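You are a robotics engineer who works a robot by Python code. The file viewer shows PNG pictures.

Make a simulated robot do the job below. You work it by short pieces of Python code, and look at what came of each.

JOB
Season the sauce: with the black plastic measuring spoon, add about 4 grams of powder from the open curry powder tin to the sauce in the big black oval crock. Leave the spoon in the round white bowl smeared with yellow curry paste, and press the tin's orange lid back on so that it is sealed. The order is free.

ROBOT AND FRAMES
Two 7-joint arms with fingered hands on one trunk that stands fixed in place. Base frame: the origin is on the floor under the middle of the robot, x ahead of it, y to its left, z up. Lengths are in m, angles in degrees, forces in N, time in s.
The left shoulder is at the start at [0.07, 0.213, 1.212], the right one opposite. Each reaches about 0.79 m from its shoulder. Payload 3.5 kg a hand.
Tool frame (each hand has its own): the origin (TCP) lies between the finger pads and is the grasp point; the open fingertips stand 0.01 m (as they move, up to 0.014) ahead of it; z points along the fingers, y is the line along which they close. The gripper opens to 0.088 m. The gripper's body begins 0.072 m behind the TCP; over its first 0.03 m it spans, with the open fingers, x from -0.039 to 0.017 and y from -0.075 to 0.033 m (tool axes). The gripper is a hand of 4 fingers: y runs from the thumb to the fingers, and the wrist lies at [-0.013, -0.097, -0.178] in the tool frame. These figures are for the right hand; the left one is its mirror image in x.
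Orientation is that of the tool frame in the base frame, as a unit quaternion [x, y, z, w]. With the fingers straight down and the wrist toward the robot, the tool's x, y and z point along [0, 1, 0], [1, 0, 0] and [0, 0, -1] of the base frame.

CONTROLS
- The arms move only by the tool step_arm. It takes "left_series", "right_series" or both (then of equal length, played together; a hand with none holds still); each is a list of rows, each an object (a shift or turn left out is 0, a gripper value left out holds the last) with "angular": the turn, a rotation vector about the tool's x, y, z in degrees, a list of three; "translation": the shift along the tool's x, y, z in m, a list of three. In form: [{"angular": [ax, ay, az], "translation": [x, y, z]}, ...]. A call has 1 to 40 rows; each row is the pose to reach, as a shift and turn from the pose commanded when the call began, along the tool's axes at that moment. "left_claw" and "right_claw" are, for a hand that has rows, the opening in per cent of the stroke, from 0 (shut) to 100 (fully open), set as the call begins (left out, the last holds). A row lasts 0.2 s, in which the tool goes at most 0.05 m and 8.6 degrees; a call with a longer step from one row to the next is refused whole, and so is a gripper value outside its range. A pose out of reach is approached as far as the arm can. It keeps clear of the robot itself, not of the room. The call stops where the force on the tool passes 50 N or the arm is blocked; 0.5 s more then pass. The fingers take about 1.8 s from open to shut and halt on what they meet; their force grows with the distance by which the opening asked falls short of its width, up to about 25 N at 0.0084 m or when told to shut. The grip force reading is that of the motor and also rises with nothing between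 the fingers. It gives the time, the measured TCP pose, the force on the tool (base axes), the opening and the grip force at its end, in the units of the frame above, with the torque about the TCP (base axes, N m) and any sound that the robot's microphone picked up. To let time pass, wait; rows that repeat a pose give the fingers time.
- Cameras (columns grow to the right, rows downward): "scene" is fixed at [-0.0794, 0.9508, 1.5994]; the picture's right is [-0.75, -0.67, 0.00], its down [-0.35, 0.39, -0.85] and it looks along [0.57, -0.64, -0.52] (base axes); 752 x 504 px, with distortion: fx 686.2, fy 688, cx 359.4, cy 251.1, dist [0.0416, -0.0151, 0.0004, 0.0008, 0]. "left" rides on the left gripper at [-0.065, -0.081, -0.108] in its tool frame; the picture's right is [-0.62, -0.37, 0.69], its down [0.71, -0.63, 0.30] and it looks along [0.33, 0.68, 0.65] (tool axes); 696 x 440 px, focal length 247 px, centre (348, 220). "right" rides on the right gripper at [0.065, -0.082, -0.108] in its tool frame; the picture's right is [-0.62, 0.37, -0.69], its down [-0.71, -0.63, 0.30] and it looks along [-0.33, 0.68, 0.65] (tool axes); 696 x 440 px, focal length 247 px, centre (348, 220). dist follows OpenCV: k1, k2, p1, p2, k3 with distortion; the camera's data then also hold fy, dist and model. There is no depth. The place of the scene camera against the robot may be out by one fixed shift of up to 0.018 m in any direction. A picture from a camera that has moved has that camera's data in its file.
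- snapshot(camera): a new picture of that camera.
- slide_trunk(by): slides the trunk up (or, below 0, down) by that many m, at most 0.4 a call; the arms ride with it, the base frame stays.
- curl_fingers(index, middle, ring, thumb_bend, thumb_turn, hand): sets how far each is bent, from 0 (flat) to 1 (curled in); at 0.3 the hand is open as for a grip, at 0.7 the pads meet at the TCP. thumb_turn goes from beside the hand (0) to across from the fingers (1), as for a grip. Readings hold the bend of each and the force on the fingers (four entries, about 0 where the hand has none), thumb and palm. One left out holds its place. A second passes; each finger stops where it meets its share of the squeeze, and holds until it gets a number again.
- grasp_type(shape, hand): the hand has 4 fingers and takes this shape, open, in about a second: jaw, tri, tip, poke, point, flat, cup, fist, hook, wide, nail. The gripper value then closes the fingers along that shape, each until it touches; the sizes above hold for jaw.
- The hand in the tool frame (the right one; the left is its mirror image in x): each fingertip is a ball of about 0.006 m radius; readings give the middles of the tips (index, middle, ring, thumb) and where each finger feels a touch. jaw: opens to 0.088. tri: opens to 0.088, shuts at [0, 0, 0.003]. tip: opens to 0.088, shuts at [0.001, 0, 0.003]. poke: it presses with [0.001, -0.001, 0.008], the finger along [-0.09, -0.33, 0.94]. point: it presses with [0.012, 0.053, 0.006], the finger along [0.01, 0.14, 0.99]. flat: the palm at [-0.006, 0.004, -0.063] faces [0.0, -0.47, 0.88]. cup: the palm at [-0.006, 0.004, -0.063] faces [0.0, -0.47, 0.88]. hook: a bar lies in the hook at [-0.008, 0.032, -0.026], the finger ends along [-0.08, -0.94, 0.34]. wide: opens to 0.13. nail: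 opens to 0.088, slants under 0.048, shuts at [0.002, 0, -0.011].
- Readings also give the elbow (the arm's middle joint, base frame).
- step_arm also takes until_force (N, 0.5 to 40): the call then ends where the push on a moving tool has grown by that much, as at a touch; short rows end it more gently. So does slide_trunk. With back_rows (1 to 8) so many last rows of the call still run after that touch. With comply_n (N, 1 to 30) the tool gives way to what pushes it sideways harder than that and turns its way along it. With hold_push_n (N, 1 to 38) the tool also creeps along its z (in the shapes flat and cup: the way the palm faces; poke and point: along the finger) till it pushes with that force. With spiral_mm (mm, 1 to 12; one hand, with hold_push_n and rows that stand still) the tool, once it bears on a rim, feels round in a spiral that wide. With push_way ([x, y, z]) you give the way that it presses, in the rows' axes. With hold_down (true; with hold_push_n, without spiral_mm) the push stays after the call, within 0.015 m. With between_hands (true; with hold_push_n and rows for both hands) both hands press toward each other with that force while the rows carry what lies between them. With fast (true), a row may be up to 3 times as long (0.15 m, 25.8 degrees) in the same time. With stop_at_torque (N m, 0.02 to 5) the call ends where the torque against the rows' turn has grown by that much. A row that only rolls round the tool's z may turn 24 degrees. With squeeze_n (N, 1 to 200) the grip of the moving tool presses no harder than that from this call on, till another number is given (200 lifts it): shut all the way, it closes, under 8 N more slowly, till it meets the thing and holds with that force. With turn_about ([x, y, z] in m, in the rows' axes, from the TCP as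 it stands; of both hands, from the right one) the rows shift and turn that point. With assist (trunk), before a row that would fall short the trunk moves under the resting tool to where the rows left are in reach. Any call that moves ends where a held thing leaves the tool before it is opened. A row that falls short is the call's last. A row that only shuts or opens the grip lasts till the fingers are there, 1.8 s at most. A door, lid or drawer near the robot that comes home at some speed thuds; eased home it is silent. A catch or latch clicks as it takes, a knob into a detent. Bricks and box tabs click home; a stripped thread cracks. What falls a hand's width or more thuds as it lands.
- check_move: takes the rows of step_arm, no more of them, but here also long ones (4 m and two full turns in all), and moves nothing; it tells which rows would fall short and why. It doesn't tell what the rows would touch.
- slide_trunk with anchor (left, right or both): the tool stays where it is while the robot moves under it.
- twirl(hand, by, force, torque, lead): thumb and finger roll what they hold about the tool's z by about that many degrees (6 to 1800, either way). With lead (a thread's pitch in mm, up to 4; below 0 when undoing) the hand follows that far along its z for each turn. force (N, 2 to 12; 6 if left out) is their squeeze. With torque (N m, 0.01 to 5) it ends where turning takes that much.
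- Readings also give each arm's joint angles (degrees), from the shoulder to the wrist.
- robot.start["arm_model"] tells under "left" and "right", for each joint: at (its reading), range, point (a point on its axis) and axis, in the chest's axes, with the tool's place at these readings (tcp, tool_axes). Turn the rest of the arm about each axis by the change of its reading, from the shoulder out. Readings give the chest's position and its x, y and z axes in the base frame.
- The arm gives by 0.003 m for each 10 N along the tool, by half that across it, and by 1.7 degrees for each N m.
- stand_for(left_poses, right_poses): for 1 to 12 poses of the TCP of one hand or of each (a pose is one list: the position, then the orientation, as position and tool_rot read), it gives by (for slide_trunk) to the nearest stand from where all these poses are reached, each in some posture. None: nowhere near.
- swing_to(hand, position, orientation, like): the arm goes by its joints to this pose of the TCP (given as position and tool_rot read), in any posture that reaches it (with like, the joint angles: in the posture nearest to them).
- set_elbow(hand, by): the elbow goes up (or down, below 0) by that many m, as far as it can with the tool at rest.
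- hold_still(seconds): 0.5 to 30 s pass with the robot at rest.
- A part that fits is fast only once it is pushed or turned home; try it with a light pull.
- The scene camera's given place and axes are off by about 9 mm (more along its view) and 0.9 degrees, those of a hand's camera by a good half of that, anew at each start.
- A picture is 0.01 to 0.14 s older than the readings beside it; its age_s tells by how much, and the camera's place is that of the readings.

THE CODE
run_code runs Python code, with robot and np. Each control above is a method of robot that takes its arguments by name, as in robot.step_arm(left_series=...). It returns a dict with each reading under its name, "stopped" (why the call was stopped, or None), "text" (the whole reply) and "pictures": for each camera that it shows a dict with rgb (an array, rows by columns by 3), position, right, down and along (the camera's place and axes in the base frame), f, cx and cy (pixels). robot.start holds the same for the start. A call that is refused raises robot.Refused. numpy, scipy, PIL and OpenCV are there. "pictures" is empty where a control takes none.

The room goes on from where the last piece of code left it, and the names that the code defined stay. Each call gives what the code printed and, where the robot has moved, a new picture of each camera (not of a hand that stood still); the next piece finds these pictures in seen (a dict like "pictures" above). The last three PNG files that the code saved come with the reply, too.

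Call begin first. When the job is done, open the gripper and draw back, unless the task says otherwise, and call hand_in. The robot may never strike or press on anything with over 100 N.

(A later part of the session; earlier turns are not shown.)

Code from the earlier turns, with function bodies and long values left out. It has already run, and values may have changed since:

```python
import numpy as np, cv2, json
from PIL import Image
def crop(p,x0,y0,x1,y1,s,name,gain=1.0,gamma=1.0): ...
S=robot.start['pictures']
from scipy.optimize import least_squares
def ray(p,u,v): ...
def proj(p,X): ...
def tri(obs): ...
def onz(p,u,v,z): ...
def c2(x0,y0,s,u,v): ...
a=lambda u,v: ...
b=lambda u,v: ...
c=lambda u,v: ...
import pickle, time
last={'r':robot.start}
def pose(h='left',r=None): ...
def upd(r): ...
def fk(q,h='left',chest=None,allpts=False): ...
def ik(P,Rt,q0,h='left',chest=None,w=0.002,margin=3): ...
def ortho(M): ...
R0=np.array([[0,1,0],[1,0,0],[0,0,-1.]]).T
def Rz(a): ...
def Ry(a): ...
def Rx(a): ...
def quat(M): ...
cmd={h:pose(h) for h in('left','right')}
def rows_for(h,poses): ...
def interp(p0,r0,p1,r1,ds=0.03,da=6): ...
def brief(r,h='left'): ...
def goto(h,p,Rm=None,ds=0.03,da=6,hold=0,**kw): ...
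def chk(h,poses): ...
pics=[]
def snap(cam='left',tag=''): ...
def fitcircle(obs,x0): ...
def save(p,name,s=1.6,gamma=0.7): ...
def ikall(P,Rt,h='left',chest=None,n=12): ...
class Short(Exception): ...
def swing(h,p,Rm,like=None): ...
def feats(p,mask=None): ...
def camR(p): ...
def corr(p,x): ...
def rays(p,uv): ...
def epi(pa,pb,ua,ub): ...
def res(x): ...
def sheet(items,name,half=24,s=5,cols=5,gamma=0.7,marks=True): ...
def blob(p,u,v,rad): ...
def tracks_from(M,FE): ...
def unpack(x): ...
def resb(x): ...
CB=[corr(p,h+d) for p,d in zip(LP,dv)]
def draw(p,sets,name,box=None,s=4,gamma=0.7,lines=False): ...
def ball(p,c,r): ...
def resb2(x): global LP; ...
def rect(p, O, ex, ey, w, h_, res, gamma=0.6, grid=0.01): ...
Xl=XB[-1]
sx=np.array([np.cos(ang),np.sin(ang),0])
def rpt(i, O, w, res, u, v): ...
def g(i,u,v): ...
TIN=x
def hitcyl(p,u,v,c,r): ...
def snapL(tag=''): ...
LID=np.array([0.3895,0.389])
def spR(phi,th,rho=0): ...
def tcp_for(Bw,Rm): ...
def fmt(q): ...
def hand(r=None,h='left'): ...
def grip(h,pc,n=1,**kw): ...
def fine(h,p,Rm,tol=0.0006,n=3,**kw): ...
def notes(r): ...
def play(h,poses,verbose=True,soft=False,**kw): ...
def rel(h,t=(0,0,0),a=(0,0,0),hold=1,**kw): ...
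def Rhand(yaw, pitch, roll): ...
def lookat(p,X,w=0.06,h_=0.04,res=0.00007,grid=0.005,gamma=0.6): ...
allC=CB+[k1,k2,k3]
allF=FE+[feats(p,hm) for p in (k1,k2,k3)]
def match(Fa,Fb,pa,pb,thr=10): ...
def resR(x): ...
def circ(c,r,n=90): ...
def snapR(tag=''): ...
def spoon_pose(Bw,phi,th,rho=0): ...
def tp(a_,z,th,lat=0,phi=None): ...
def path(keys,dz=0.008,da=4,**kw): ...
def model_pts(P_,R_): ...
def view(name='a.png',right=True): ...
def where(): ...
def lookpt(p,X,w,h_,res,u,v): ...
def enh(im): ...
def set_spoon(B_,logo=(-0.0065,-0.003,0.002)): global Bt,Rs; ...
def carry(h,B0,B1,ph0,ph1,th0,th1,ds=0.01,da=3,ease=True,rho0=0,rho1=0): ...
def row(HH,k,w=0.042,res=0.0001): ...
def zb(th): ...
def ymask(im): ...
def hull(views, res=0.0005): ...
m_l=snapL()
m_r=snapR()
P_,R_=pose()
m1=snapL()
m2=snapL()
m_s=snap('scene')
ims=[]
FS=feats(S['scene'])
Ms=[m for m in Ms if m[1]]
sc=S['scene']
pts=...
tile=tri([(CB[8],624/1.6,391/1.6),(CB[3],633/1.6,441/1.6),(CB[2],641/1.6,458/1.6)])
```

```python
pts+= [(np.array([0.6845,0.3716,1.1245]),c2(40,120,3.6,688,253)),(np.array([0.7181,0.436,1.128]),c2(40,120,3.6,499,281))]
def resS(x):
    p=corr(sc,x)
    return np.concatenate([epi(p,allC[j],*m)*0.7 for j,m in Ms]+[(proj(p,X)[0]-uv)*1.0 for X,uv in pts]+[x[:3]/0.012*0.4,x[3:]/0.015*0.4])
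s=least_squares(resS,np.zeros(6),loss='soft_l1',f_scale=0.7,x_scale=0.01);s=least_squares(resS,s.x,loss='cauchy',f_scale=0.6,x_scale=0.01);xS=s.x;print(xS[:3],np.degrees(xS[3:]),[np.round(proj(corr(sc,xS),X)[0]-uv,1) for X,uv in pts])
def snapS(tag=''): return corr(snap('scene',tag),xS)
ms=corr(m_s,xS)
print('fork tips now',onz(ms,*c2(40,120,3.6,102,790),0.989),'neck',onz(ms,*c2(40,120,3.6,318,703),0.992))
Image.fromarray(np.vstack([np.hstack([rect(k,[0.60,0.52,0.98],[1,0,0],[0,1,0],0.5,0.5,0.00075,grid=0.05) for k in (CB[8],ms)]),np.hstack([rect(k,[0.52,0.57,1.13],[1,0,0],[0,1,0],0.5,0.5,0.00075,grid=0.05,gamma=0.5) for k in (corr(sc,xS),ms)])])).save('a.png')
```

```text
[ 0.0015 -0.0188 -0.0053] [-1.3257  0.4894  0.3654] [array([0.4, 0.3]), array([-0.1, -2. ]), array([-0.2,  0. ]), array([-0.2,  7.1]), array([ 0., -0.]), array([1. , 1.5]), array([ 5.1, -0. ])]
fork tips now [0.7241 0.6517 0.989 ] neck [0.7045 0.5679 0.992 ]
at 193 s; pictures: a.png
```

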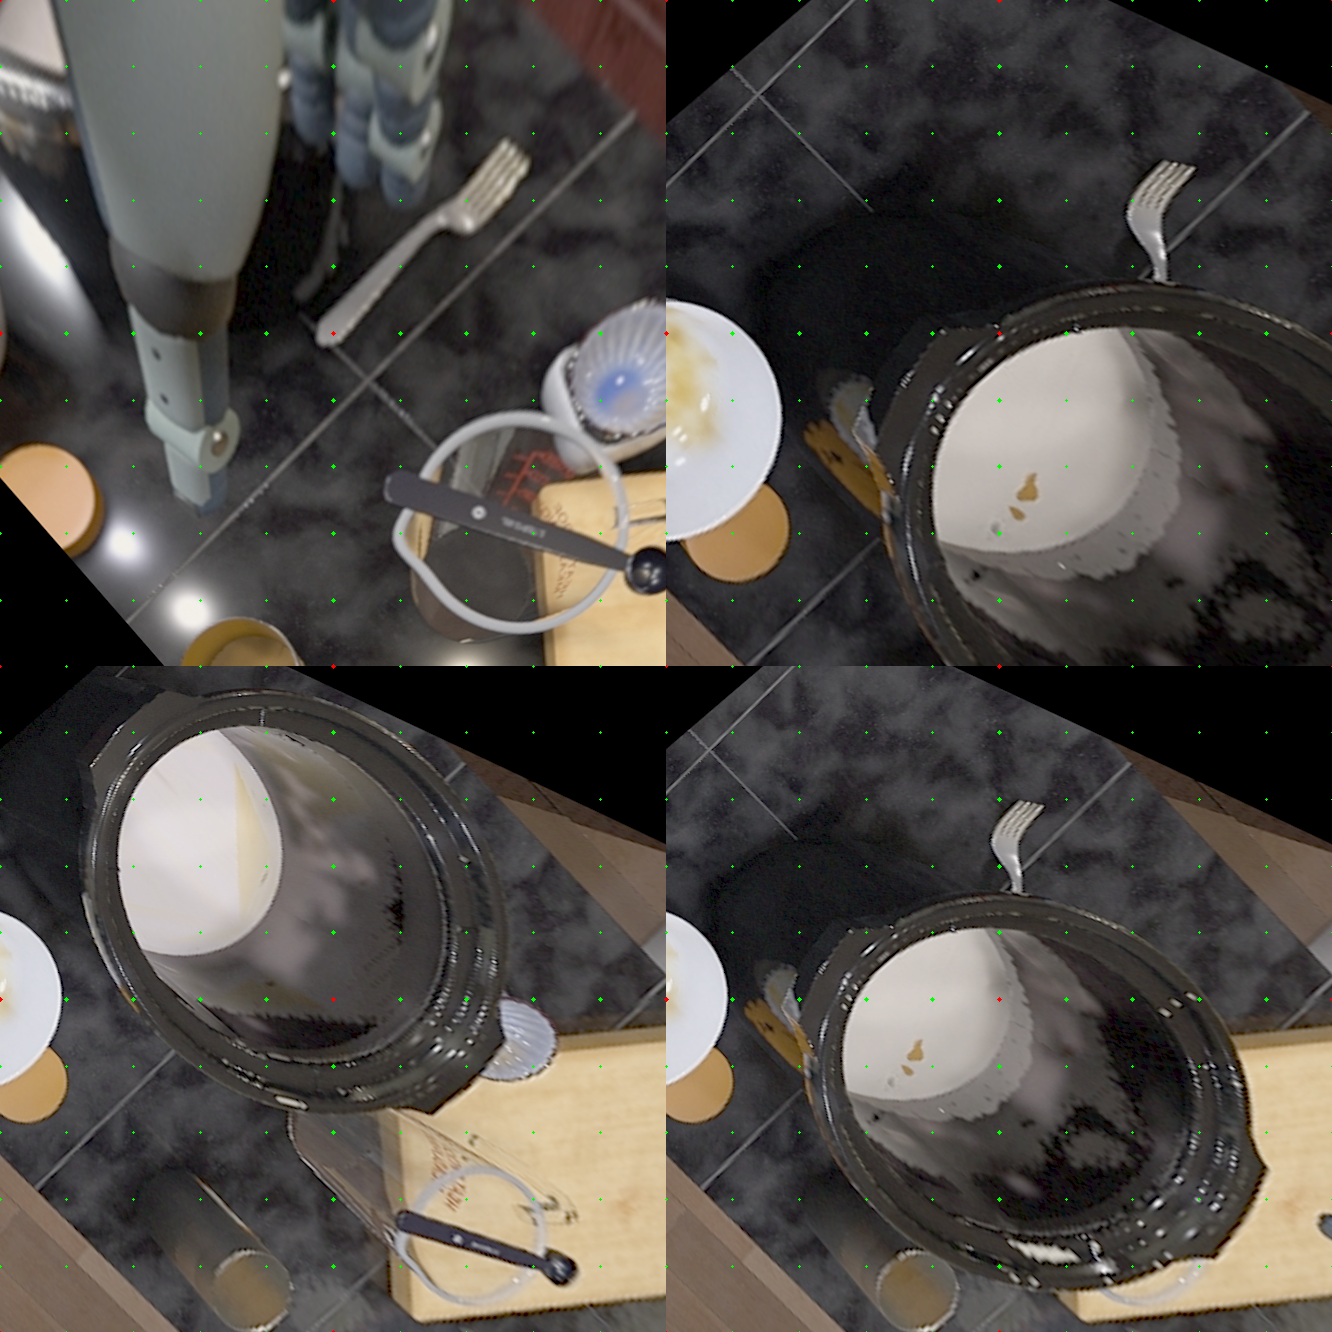

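```python
cmd['left']=pose()
def sgoto(h,p,Rm=None,**kw):
    kw.setdefault('ds',0.02);kw.setdefault('da',5);kw.setdefault('hold',1)
    return goto(h,p,Rm,**kw)
sgoto('left',[0.57,0.54,1.19],Rz(5)@R0);m3=snapL()
sgoto('left',[0.58,0.50,1.17],Rz(25)@R0);m4=snapL();ms2=snapS()
def enh2(im,k=6):
    g=im.astype(np.float32).mean(2);d=cv2.GaussianBlur(g,(0,0),1.5)-cv2.GaussianBlur(g,(0,0),20)
    return np.repeat(np.clip(128+d*k,0,255).astype(np.uint8)[...,None],3,2)
ims=[rect(k,[0.56,0.48,1.013],[1,0,0],[0,1,0],0.12,0.22,0.00027,grid=0,gamma=1.3) for k in (m2,m3,m4)]
Image.fromarray(np.hstack(ims)).save('a.png');Image.fromarray(np.hstack([enh2(i) for i in ims])).save('b.png')
```

```text
t=197.4 stop=None p=[0.5712, 0.5413, 1.1891] F=[-0.5, -0.5, 1.1] w=0.081 g=0.0 q=[139.1, 46.1, 30.0, 45.1, 55.1, -36.9, -78.6] chestz=1.2108 {}
   err [ 0.0012  0.0013 -0.0009] 0.49
t=199.6 stop=None p=[0.5823, 0.5, 1.1691] F=[-0.4, 0.3, 0.7] w=0.081 g=0.0 q=[140.5, 47.1, 37.3, 62.6, 61.6, -13.2, -52.5] chestz=1.2108 {}
   err [ 0.0023  0.     -0.0009] 0.3
at 200 s; pictures: scene, left, a.png, b.png
```

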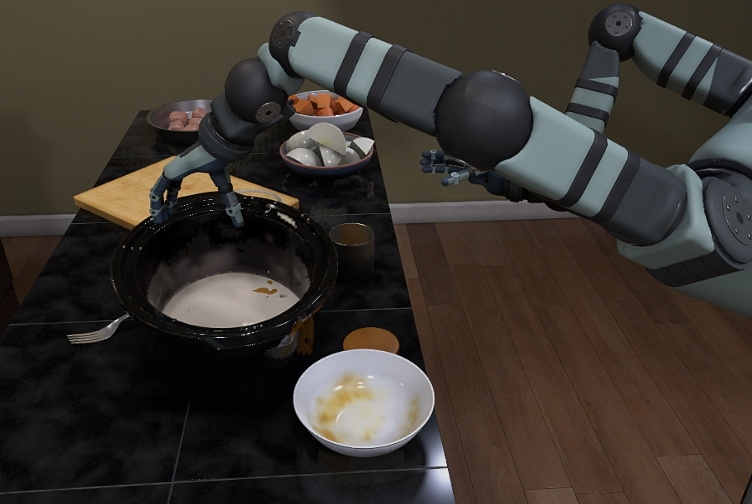

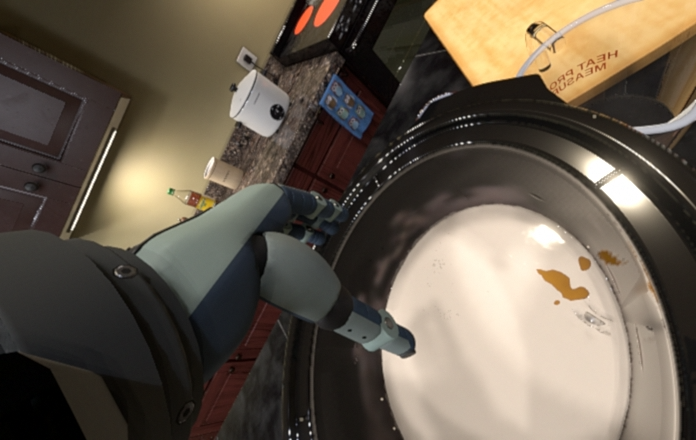

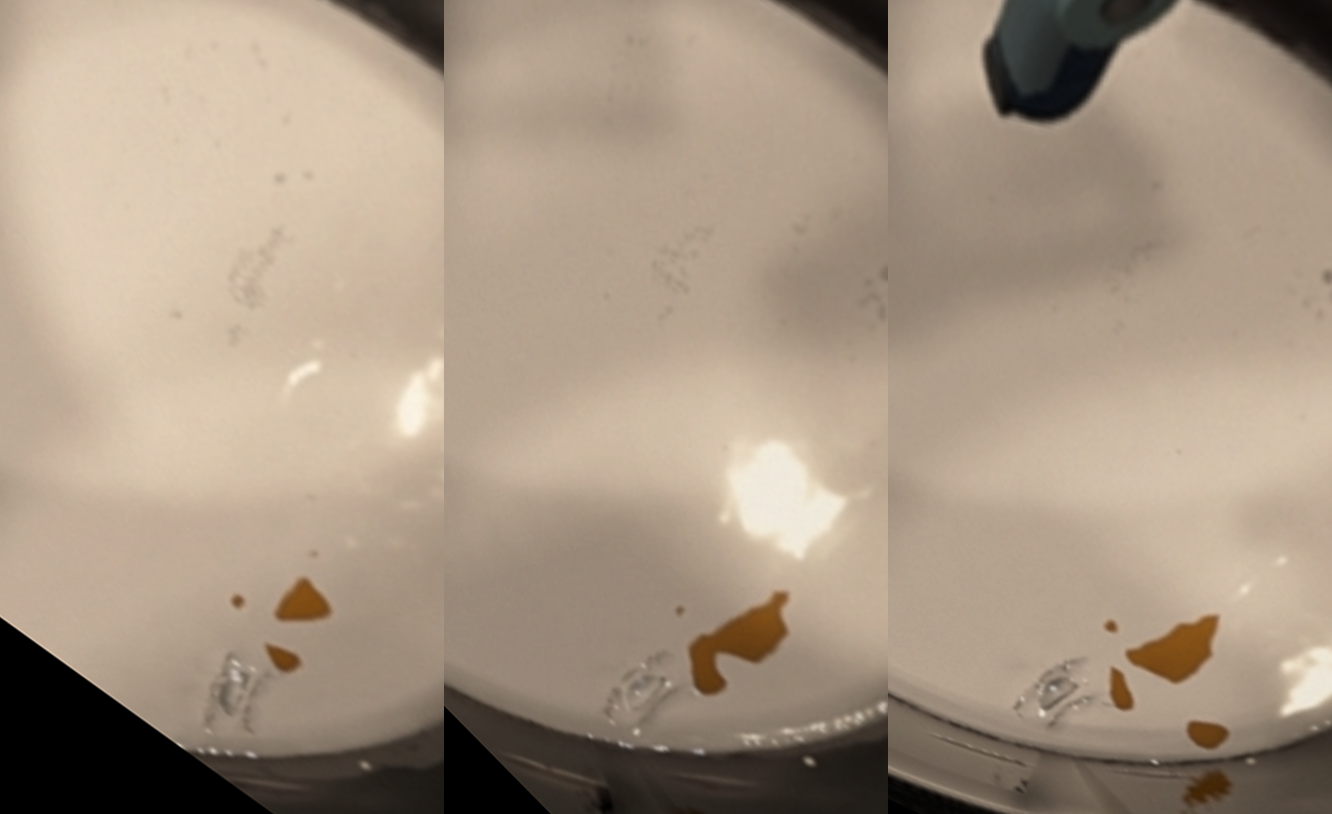

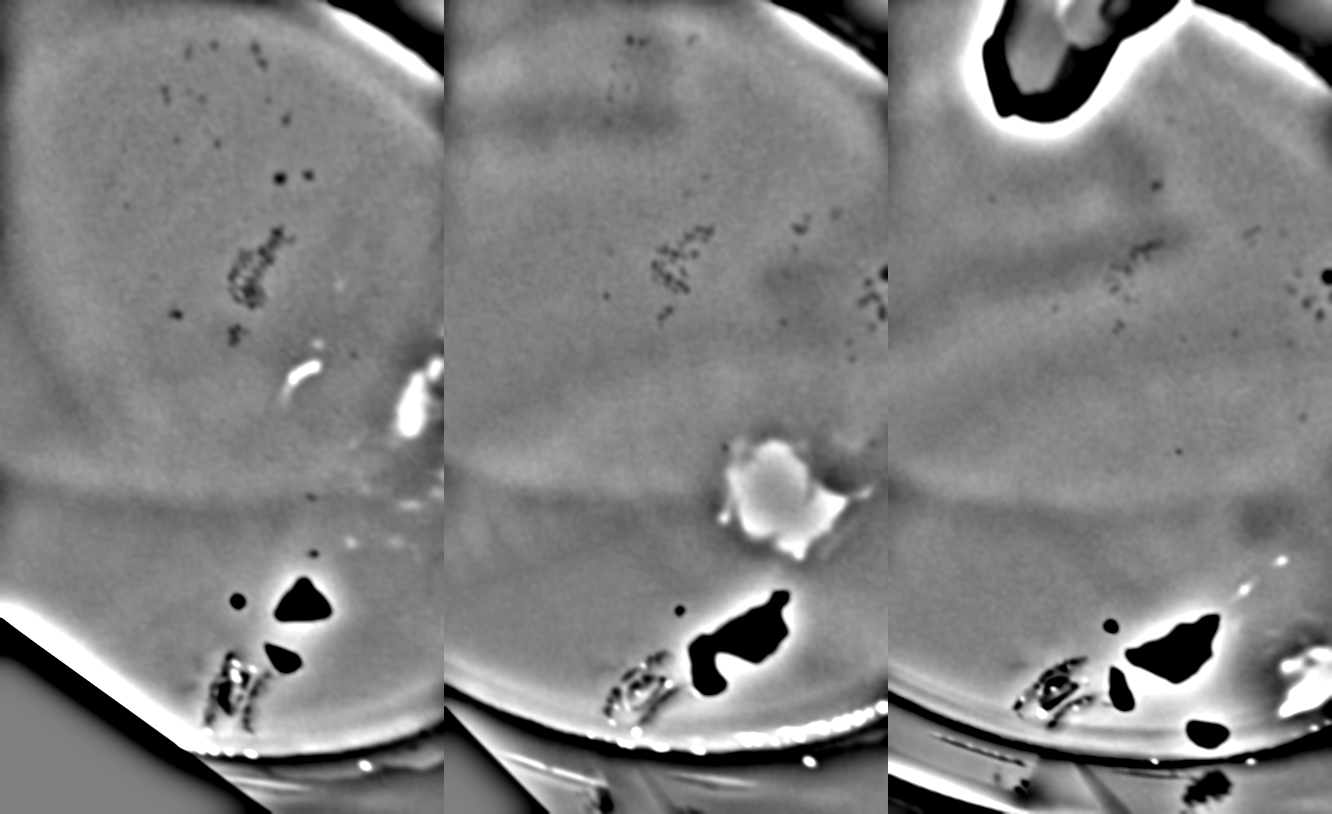

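```python
rr=snapR()
crop(m1,440,60,696,440,3.2,'a.png',gamma=0.45)
crop(rr,0,260,400,440,3.2,'b.png',gamma=0.4)
sp0=seen['scene']
print([ (p['cam'],p['tag']) for p in pics[-12:]])
crop(m_l,330,200,696,440,3.4,'c.png',gamma=0.45)
```

```text
[('scene', ''), ('left', ''), ('left', ''), ('right', ''), ('scene', ''), ('left', ''), ('left', ''), ('scene', ''), ('left', ''), ('left', ''), ('scene', ''), ('right', '')]
at 202 s; pictures: a.png, b.png, c.png
```

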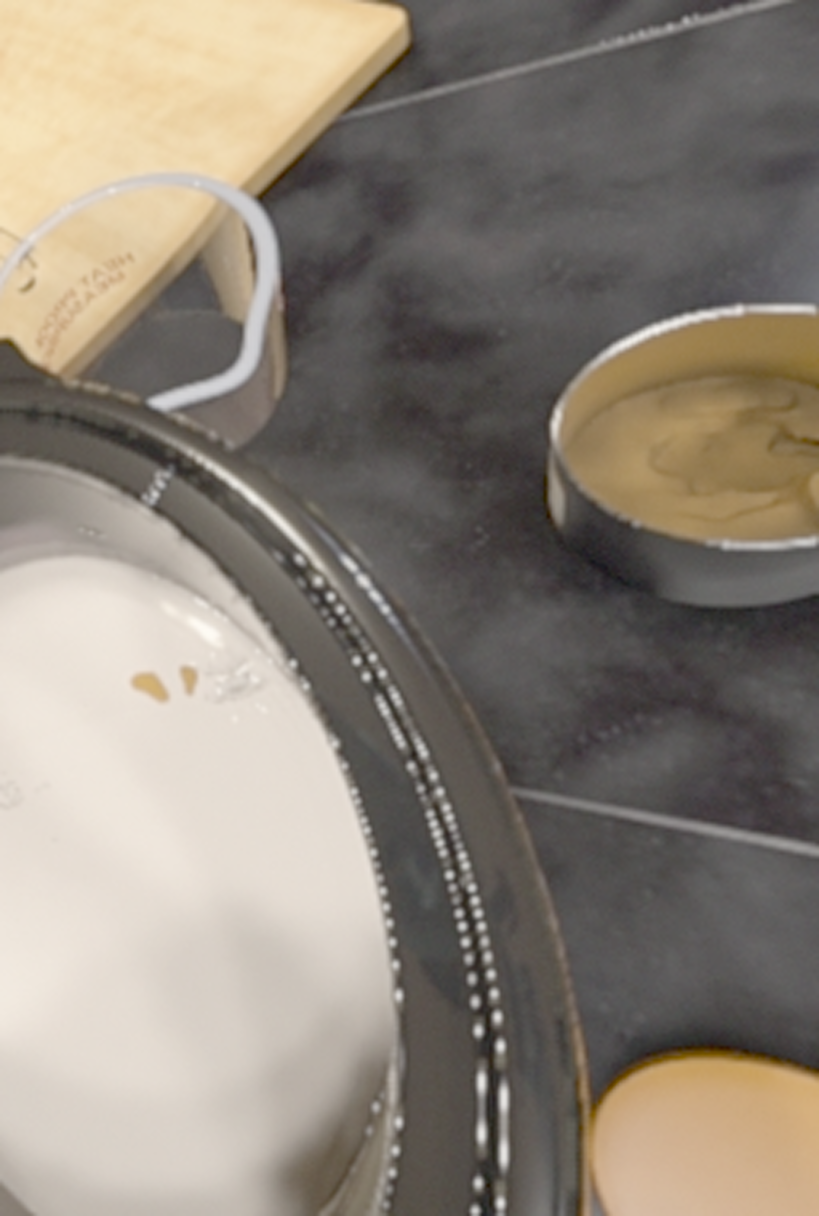

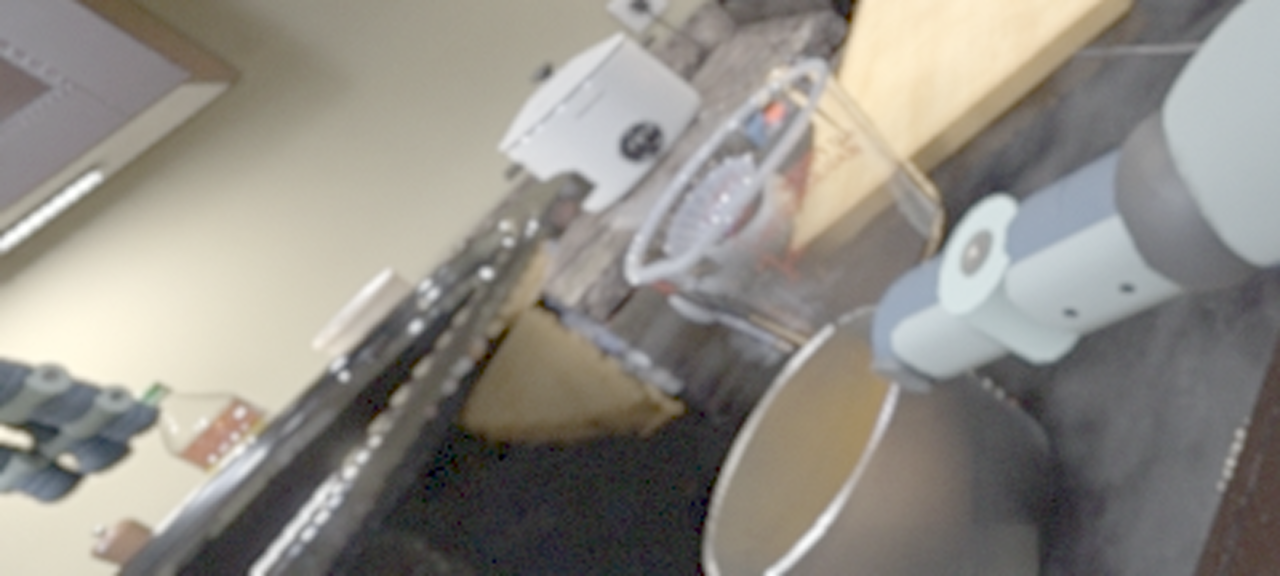

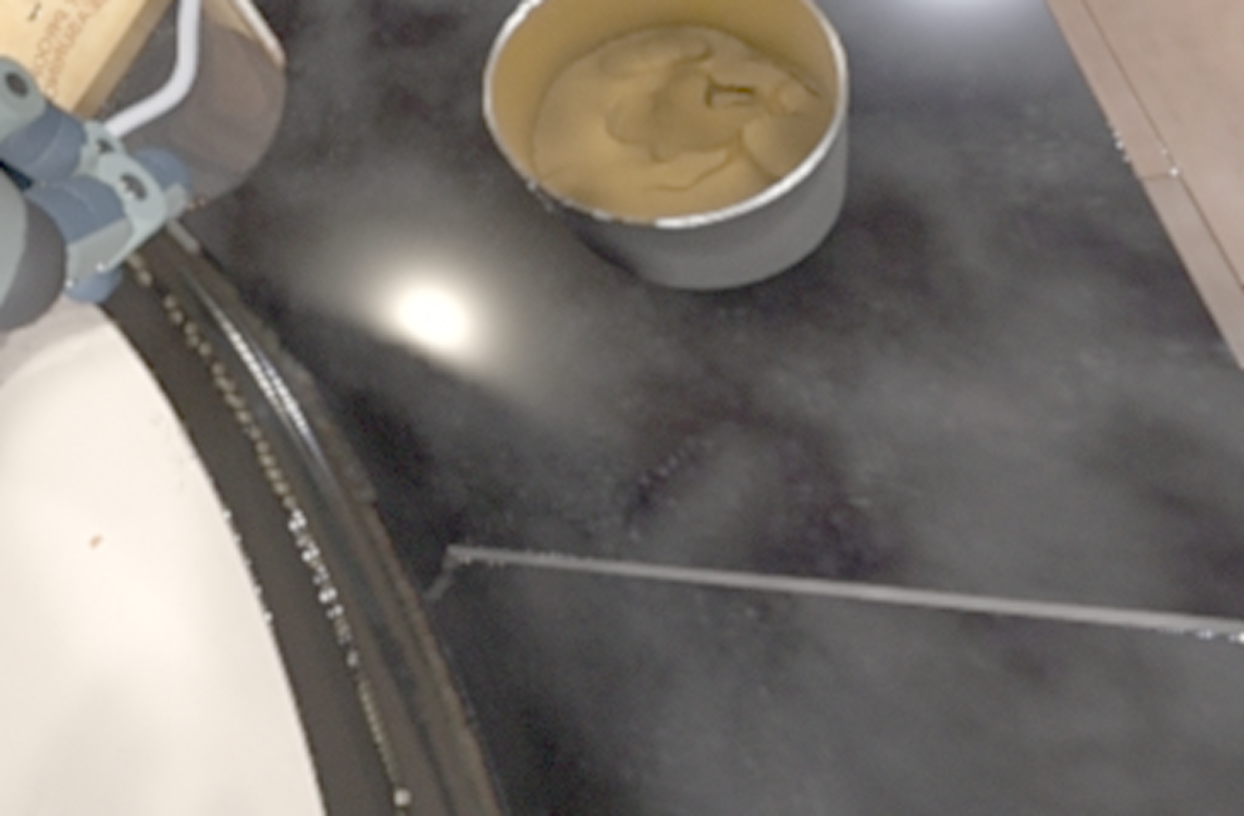

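```python
t0=time.time();W=[]
for i in range(4):
    upd(robot.hold_still(seconds=5));W.append(snapL())
print(time.time()-t0)
ims=[rect(k,[0.55,0.485,1.013],[1,0,0],[0,1,0],0.26,0.22,0.0004,grid=0,gamma=1.2) for k in W]
Image.fromarray(np.vstack([np.hstack(ims[:2]),np.hstack(ims[2:])])).save('a.png')
```

```text
264.2257912158966
at 224 s; pictures: scene, a.png
```

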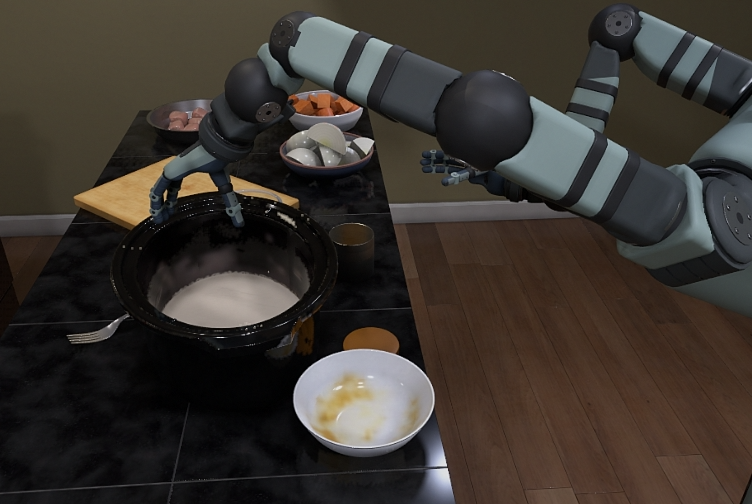

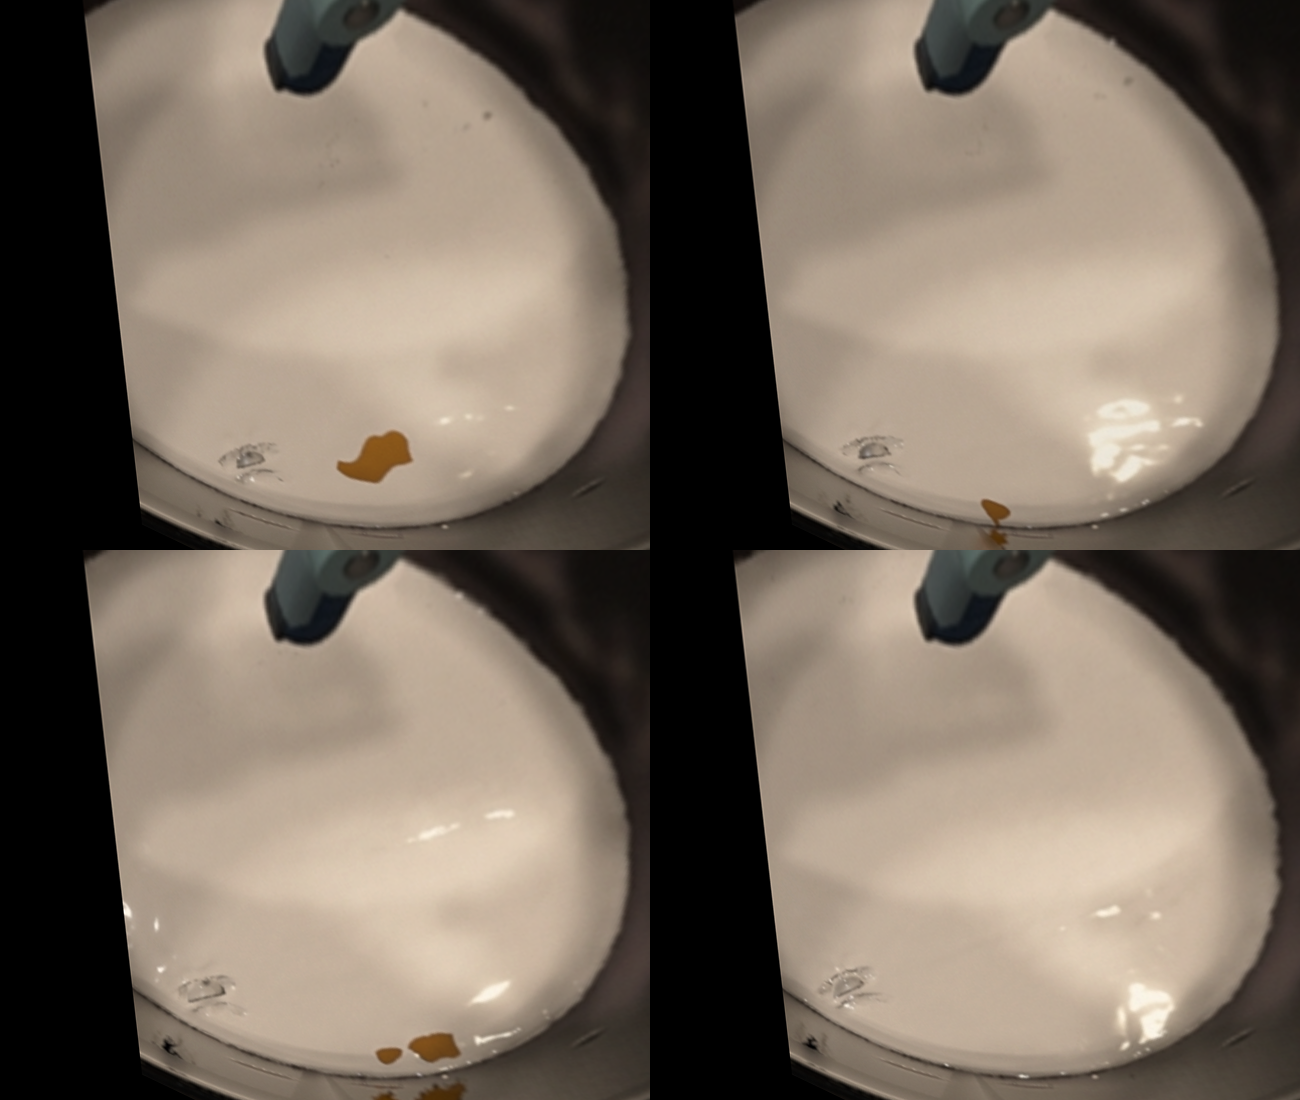

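```python
sgoto('left',[0.552,0.515,1.13],Rz(25)@R0,hold=0,left_claw=40,squeeze_n=200)
sgoto('left',[0.552,0.515,1.06],Rz(25)@R0,hold=1);m5=snapL()
Image.fromarray(np.hstack([rect(m5,[0.498,0.425,1.013],[1,0,0],[0,1,0],0.07,0.07,0.0001,grid=0.01,gamma=1.2),rect(m5,[0.53,0.47,1.013],[1,0,0],[0,1,0],0.21,0.21,0.0003,grid=0.0,gamma=1.0)])).save('a.png')
```

```text
t=227.6 stop=None p=[0.5538, 0.5156, 1.1301] F=[-0.6, 0.0, 0.4] w=0.0419 g=2.1 q=[143.9, 56.2, 35.5, 73.6, 60.1, -6.1, -52.0] chestz=1.2108 {}
   err [0.0018 0.0006 0.0001] 0.3
t=229.0 stop=None p=[0.5532, 0.5164, 1.0582] F=[0.4, -1.4, 0.3] w=0.0362 g=0.1 q=[138.0, 60.7, 33.8, 79.4, 52.1, 0.2, -49.3] chestz=1.2108 {}
   err [ 0.0012  0.0014 -0.0018] 0.3
at 229 s; pictures: scene, left, a.png
```

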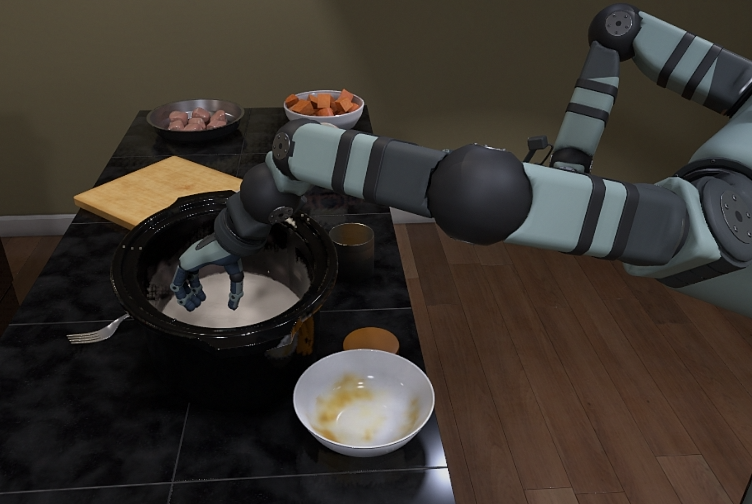

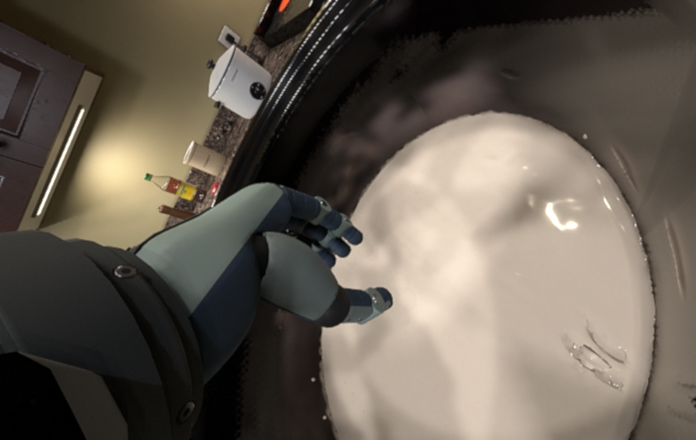

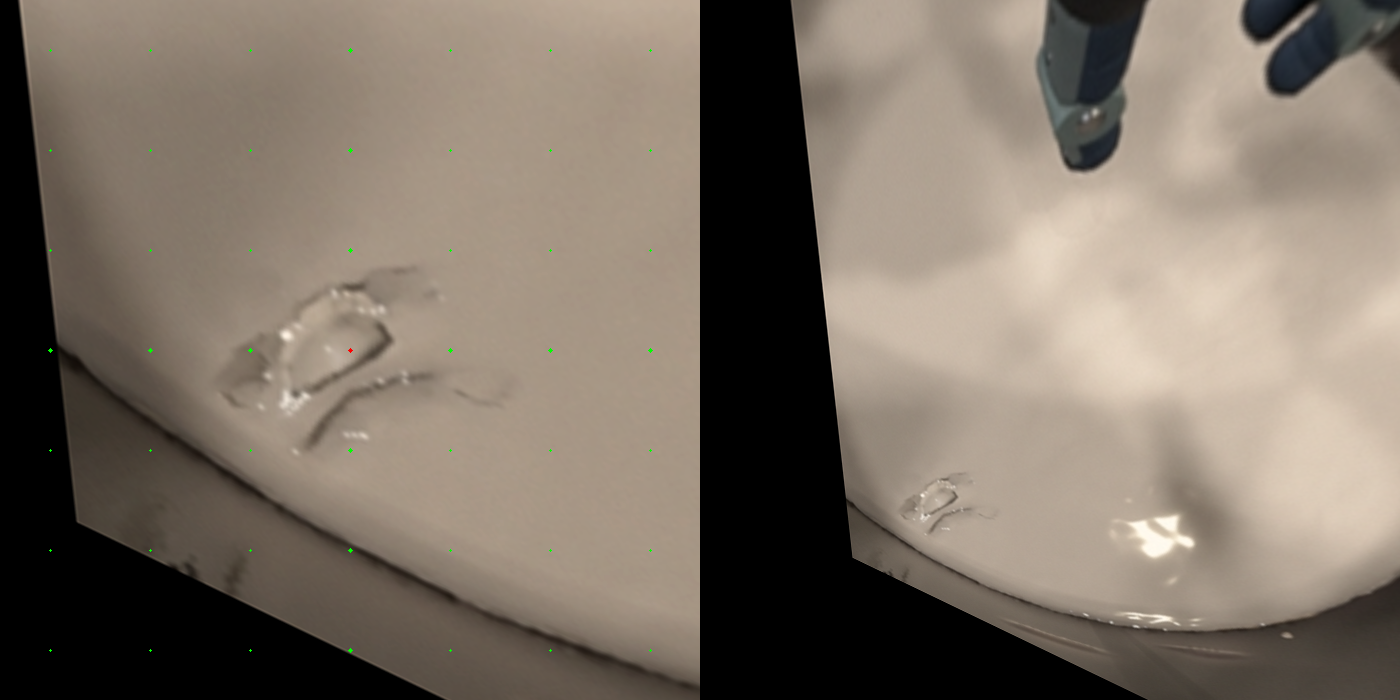

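```python
CRK=dict(c=np.array([0.542,0.501]),psi=-30.)
def crk(X,C=None):
    C=C or CRK;d=np.atleast_2d(X)[:,:2]-C['c'];a_=np.radians(C['psi']);return np.c_[d@[np.cos(a_),np.sin(a_)],d@[-np.sin(a_),np.cos(a_)]]
RF=Rz(-5)@R0@Ry(-6)
PF=np.array([0.562,0.505,1.045])
cmd['left']=pose()
sgoto('left',PF,RF,hold=0)
r=upd(robot.grasp_type(shape='tri',hand='left'));hand()
m6=snapL();print('camera',m6['position'],crk(m6['position']))
r=sgoto('left',[PF[0],PF[1],0.985],RF,ds=0.005,hold=0,until_force=2.5,soft=True);hand();print(r['left_moment'])
P_,R_=pose();print(np.array(r['left_fingertips'])@R_.T+P_)
```

```text
t=233.2 stop=None p=[0.5634, 0.5038, 1.0468] F=[0.6, 0.5, 2.0] w=0.0362 g=0.2 q=[131.9, 60.9, 31.9, 66.0, 37.5, -29.0, -75.8] chestz=1.2108 {}
   err [ 0.0014 -0.0012  0.0018] 0.2
{'width': 0.0868, 'grasp_force': 0.1, 'shape': 'tri', 'bend': [0.32, 0.31, 0.92, 0.33, 0.97], 'finger forces': [0.1, 0.0, 0.1, 0.1, 0.1, 0.0], 'fingertips': [[-0.0083, 0.0476, 0.0023], [0.007, 0.0482, 0.0045], [0.0205, -0.0073, -0.0424], [0.0005, -0.0497, 0.0014]]}
camera [0.4707 0.4568 1.1729] [[-0.0396 -0.074 ]]
  NOTE ["stopped in row 11 (left hand): the force on the tool changed by as much as was asked; the commanded pose now lies on the row's line, as far along as the tool got"]
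  !! off 0.0143 0.17 stopped in row 11 (left hand): the force on the tool changed by as much as was asked; the commanded pose now lies on the row's line, as far along as the tool got
t=237.0 stop=stopped in row 11 (left hand): the force on the tool changed by as much as was asked; the commanded pose now lies on the row's line, as far along as the tool got p=[0.5642, 0.5042, 0.9991] F=[-0.2, -0.5, 0.9] w=0.0878 g=0.1 q=[124.4, 62.7, 34.5, 66.7, 32.3, -25.8, -75.4] chestz=1.2079 {}
{'width': 0.0878, 'grasp_force': 0.1, 'shape': 'tri', 'bend': [0.3, 0.3, 0.95, 0.3, 0.97], 'finger forces': [0.0, 0.7, 0.0, 0.1, 0.0, 0.0], 'fingertips': [[-0.0064, 0.0485, 0.0019], [0.0073, 0.0498, 0.0035], [0.0207, -0.006, -0.0468], [-0.0006, -0.0497, 0.0005]], 'touch': [None, [0.0116, 0.0522, 0.0097], None, None]}
[0.02, -0.05, 0.02]
[[0.6119 0.4935 0.9977]
 [0.6144 0.5068 0.9947]
 [0.5605 0.53   1.0435]
 [0.5146 0.5078 0.9988]]
at 237 s; pictures: scene, left
```

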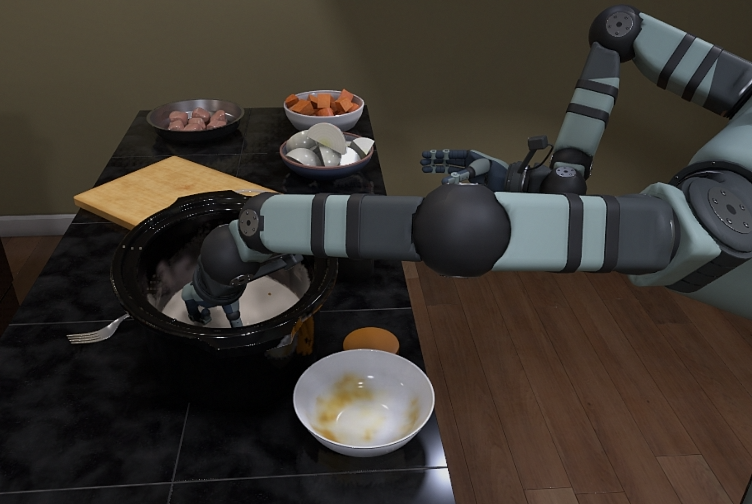

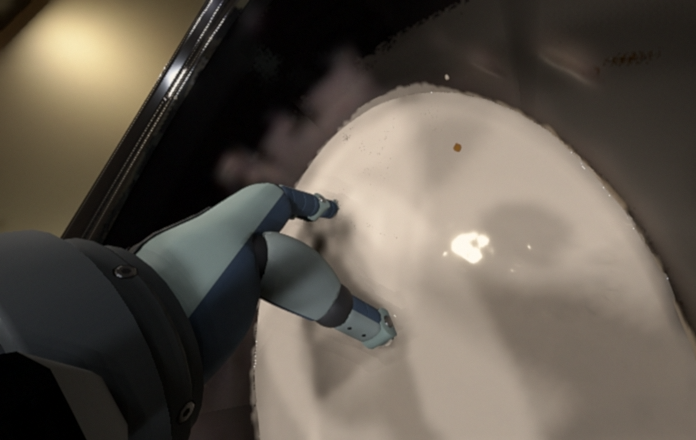

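```python
def tipsw(h='left'):
    P_,R_=pose(h);r=last['r'];print('tips',(np.array(r[h+'_fingertips'])@R_.T+P_).round(4).tolist(),'F',r[h+'_finger forces'],'touch',[None if t is None else (R_@np.array(t)+P_).round(4).tolist() for t in r.get(h+'_touch',[])],'w',r[h+'_width'])
RF=Rz(-5)@R0@Ry(-2.5)@Rx(0.8)
P_,_=pose()
sgoto('left',P_+[0,0,0.0005],RF,hold=0);tipsw()
r=grip('left',60,squeeze_n=5);tipsw()
r=sgoto('left',[P_[0],P_[1],0.99],RF,ds=0.002,hold=0,until_force=2,soft=True);tipsw()
```

```text
t=240.1 stop=None p=[0.5629, 0.5038, 0.9996] F=[0.2, 0.1, 0.7] w=0.0878 g=0.1 q=[126.3, 62.3, 33.3, 69.2, 33.8, -22.0, -76.2] chestz=1.2079 {}
   err [-0.0013 -0.0004  0.    ] 0.27
tips [[0.6106, 0.4932, 0.9971], [0.6131, 0.5067, 0.9949], [0.5597, 0.5269, 1.0456], [0.5133, 0.5074, 1.0]] F [0.0, 0.1, 0.1, 0.0, 0.1, 0.0] touch [] w 0.0878
{'width': 0.0541, 'grasp_force': 0.1, 'shape': 'tri', 'bend': [0.46, 0.46, 0.95, 0.45, 1.0], 'finger forces': [0.0, 0.1, 0.1, 0.0, 0.0, 0.0], 'fingertips': [[-0.0074, 0.0334, 0.0033], [0.0084, 0.0322, 0.0046], [0.0207, -0.006, -0.0468], [0.0006, -0.0329, 0.0036]]}
None []
tips [[0.5957, 0.4936, 0.9962], [0.5958, 0.5093, 0.9942], [0.5597, 0.5271, 1.0455], [0.5303, 0.5073, 0.9964]] F [0.0, 0.1, 0.1, 0.0, 0.0, 0.0] touch [] w 0.0541
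  NOTE ["stopped in row 3 (left hand): the force on the tool changed by as much as was asked; the commanded pose now lies on the row's line, as far along as the tool got"]
  !! off 0.0092 0.16 stopped in row 3 (left hand): the force on the tool changed by as much as was asked; the commanded pose now lies on the row's line, as far along as the tool got
t=242.8 stop=stopped in row 3 (left hand): the force on the tool changed by as much as was asked; the commanded pose now lies on the row's line, as far along as the tool got p=[0.5633, 0.5038, 0.9991] F=[-0.1, 1.2, 1.8] w=0.0555 g=0.1 q=[126.2, 62.3, 33.3, 69.2, 33.6, -21.9, -76.1] chestz=1.2079 {}
tips [[0.5959, 0.4934, 0.9957], [0.5956, 0.508, 0.9956], [0.5599, 0.5269, 1.045], [0.5305, 0.507, 0.9959]] F [0.1, 1.1, 0.1, 0.0, 0.0, 0.1] touch [None, [0.5962, 0.5105, 0.9887], None, None] w 0.0555
at 243 s; pictures: scene, left
```

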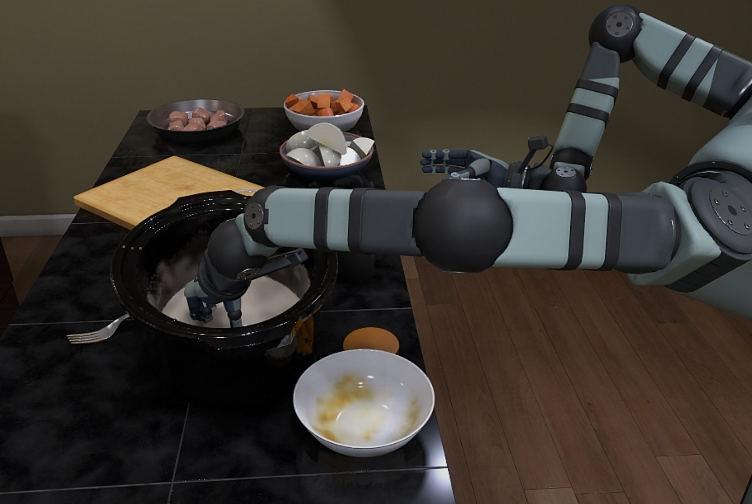

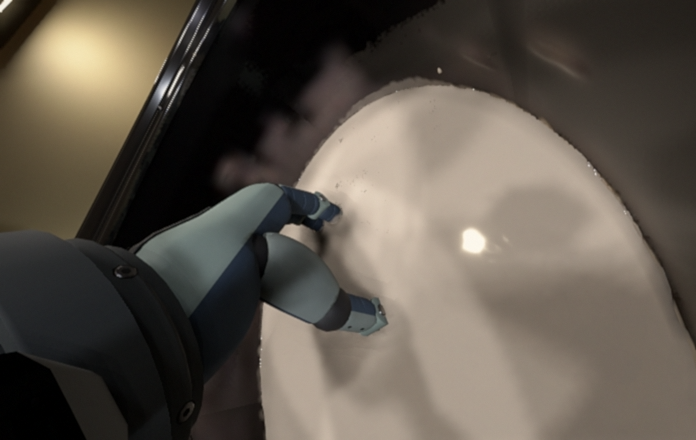

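```python
r=grip('left',35,squeeze_n=5);tipsw()
r=grip('left',0,squeeze_n=5);tipsw()
```

```text
{'width': 0.0283, 'grasp_force': 0.0, 'shape': 'tri', 'bend': [0.57, 0.57, 0.95, 0.58, 1.0], 'finger forces': [0.1, 0.2, 0.0, 0.0, 0.0, 0.1], 'fingertips': [[-0.0075, 0.0204, 0.0028], [0.0068, 0.02, 0.0029], [0.0207, -0.006, -0.0468], [0.0001, -0.0213, 0.0032]]}
None []
tips [[0.5825, 0.495, 0.9961], [0.5833, 0.5092, 0.9953], [0.5597, 0.5274, 1.0449], [0.5416, 0.5061, 0.9961]] F [0.1, 0.2, 0.0, 0.0, 0.0, 0.1] touch [] w 0.0283
{'width': 0.0, 'grasp_force': 5.3, 'shape': 'tri', 'bend': [0.7, 0.7, 0.95, 0.32, 1.0], 'finger forces': [0.0, 0.0, 0.1, 0.0, 0.1, 0.0], 'fingertips': [[-0.0069, 0.0035, 0.0044], [0.0068, 0.003, 0.0048], [0.0213, -0.0061, -0.0458], [0.0001, -0.0044, 0.0054]]}
None []
tips [[0.5664, 0.496, 0.9953], [0.5671, 0.5097, 0.9943], [0.5601, 0.5272, 1.0442], [0.5591, 0.5036, 0.9941]] F [0.0, 0.0, 0.1, 0.0, 0.1, 0.0] touch [] w 0.0
at 248 s; pictures: scene, left
```

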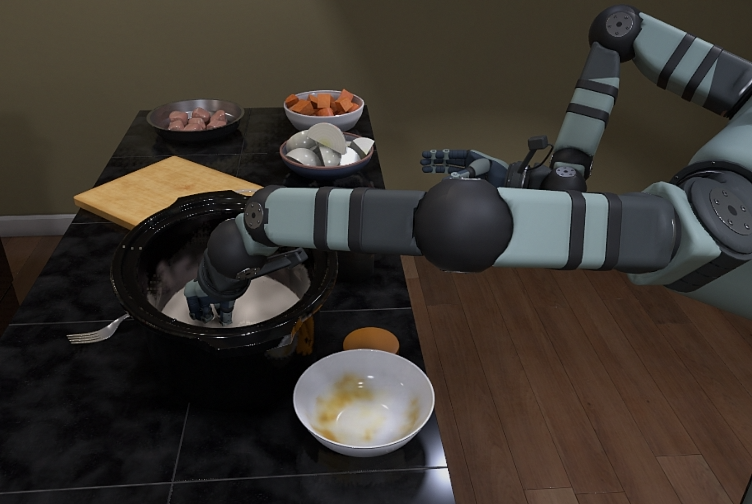

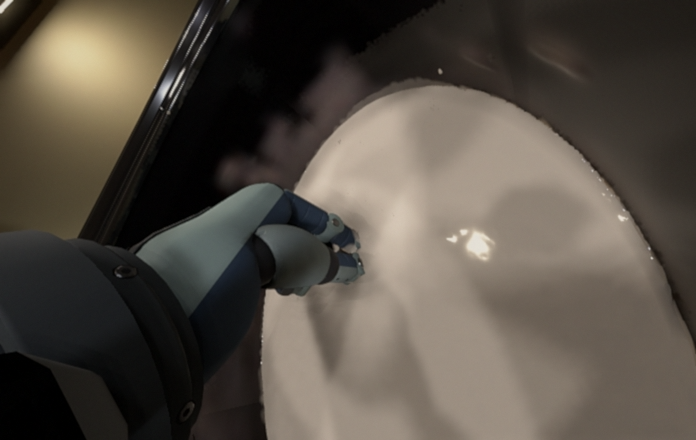

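```python
P_,R_=pose();cmd['left']=pose()
sgoto('left',P_+[0,0,0.03],RF,ds=0.008,hold=0);tipsw();m7=snapL()
crop(m7,240,60,696,440,2.8,'a.png',gamma=0.9)
```

```text
t=251.4 stop=None p=[0.5635, 0.5053, 1.0277] F=[1.2, -0.3, -0.7] w=0.0 g=5.4 q=[130.8, 61.2, 32.2, 68.6, 37.5, -24.0, -76.6] chestz=1.2079 {}
   err [-0.0001  0.0019 -0.0017] 0.24
tips [[0.566, 0.4968, 1.0255], [0.5673, 0.5128, 1.0235], [0.562, 0.5288, 1.0811], [0.5631, 0.5054, 1.024]] F [0.0, 0.1, 0.0, 0.0, 0.0, 0.0] touch [] w 0.0
at 251 s; pictures: scene, left, a.png
```

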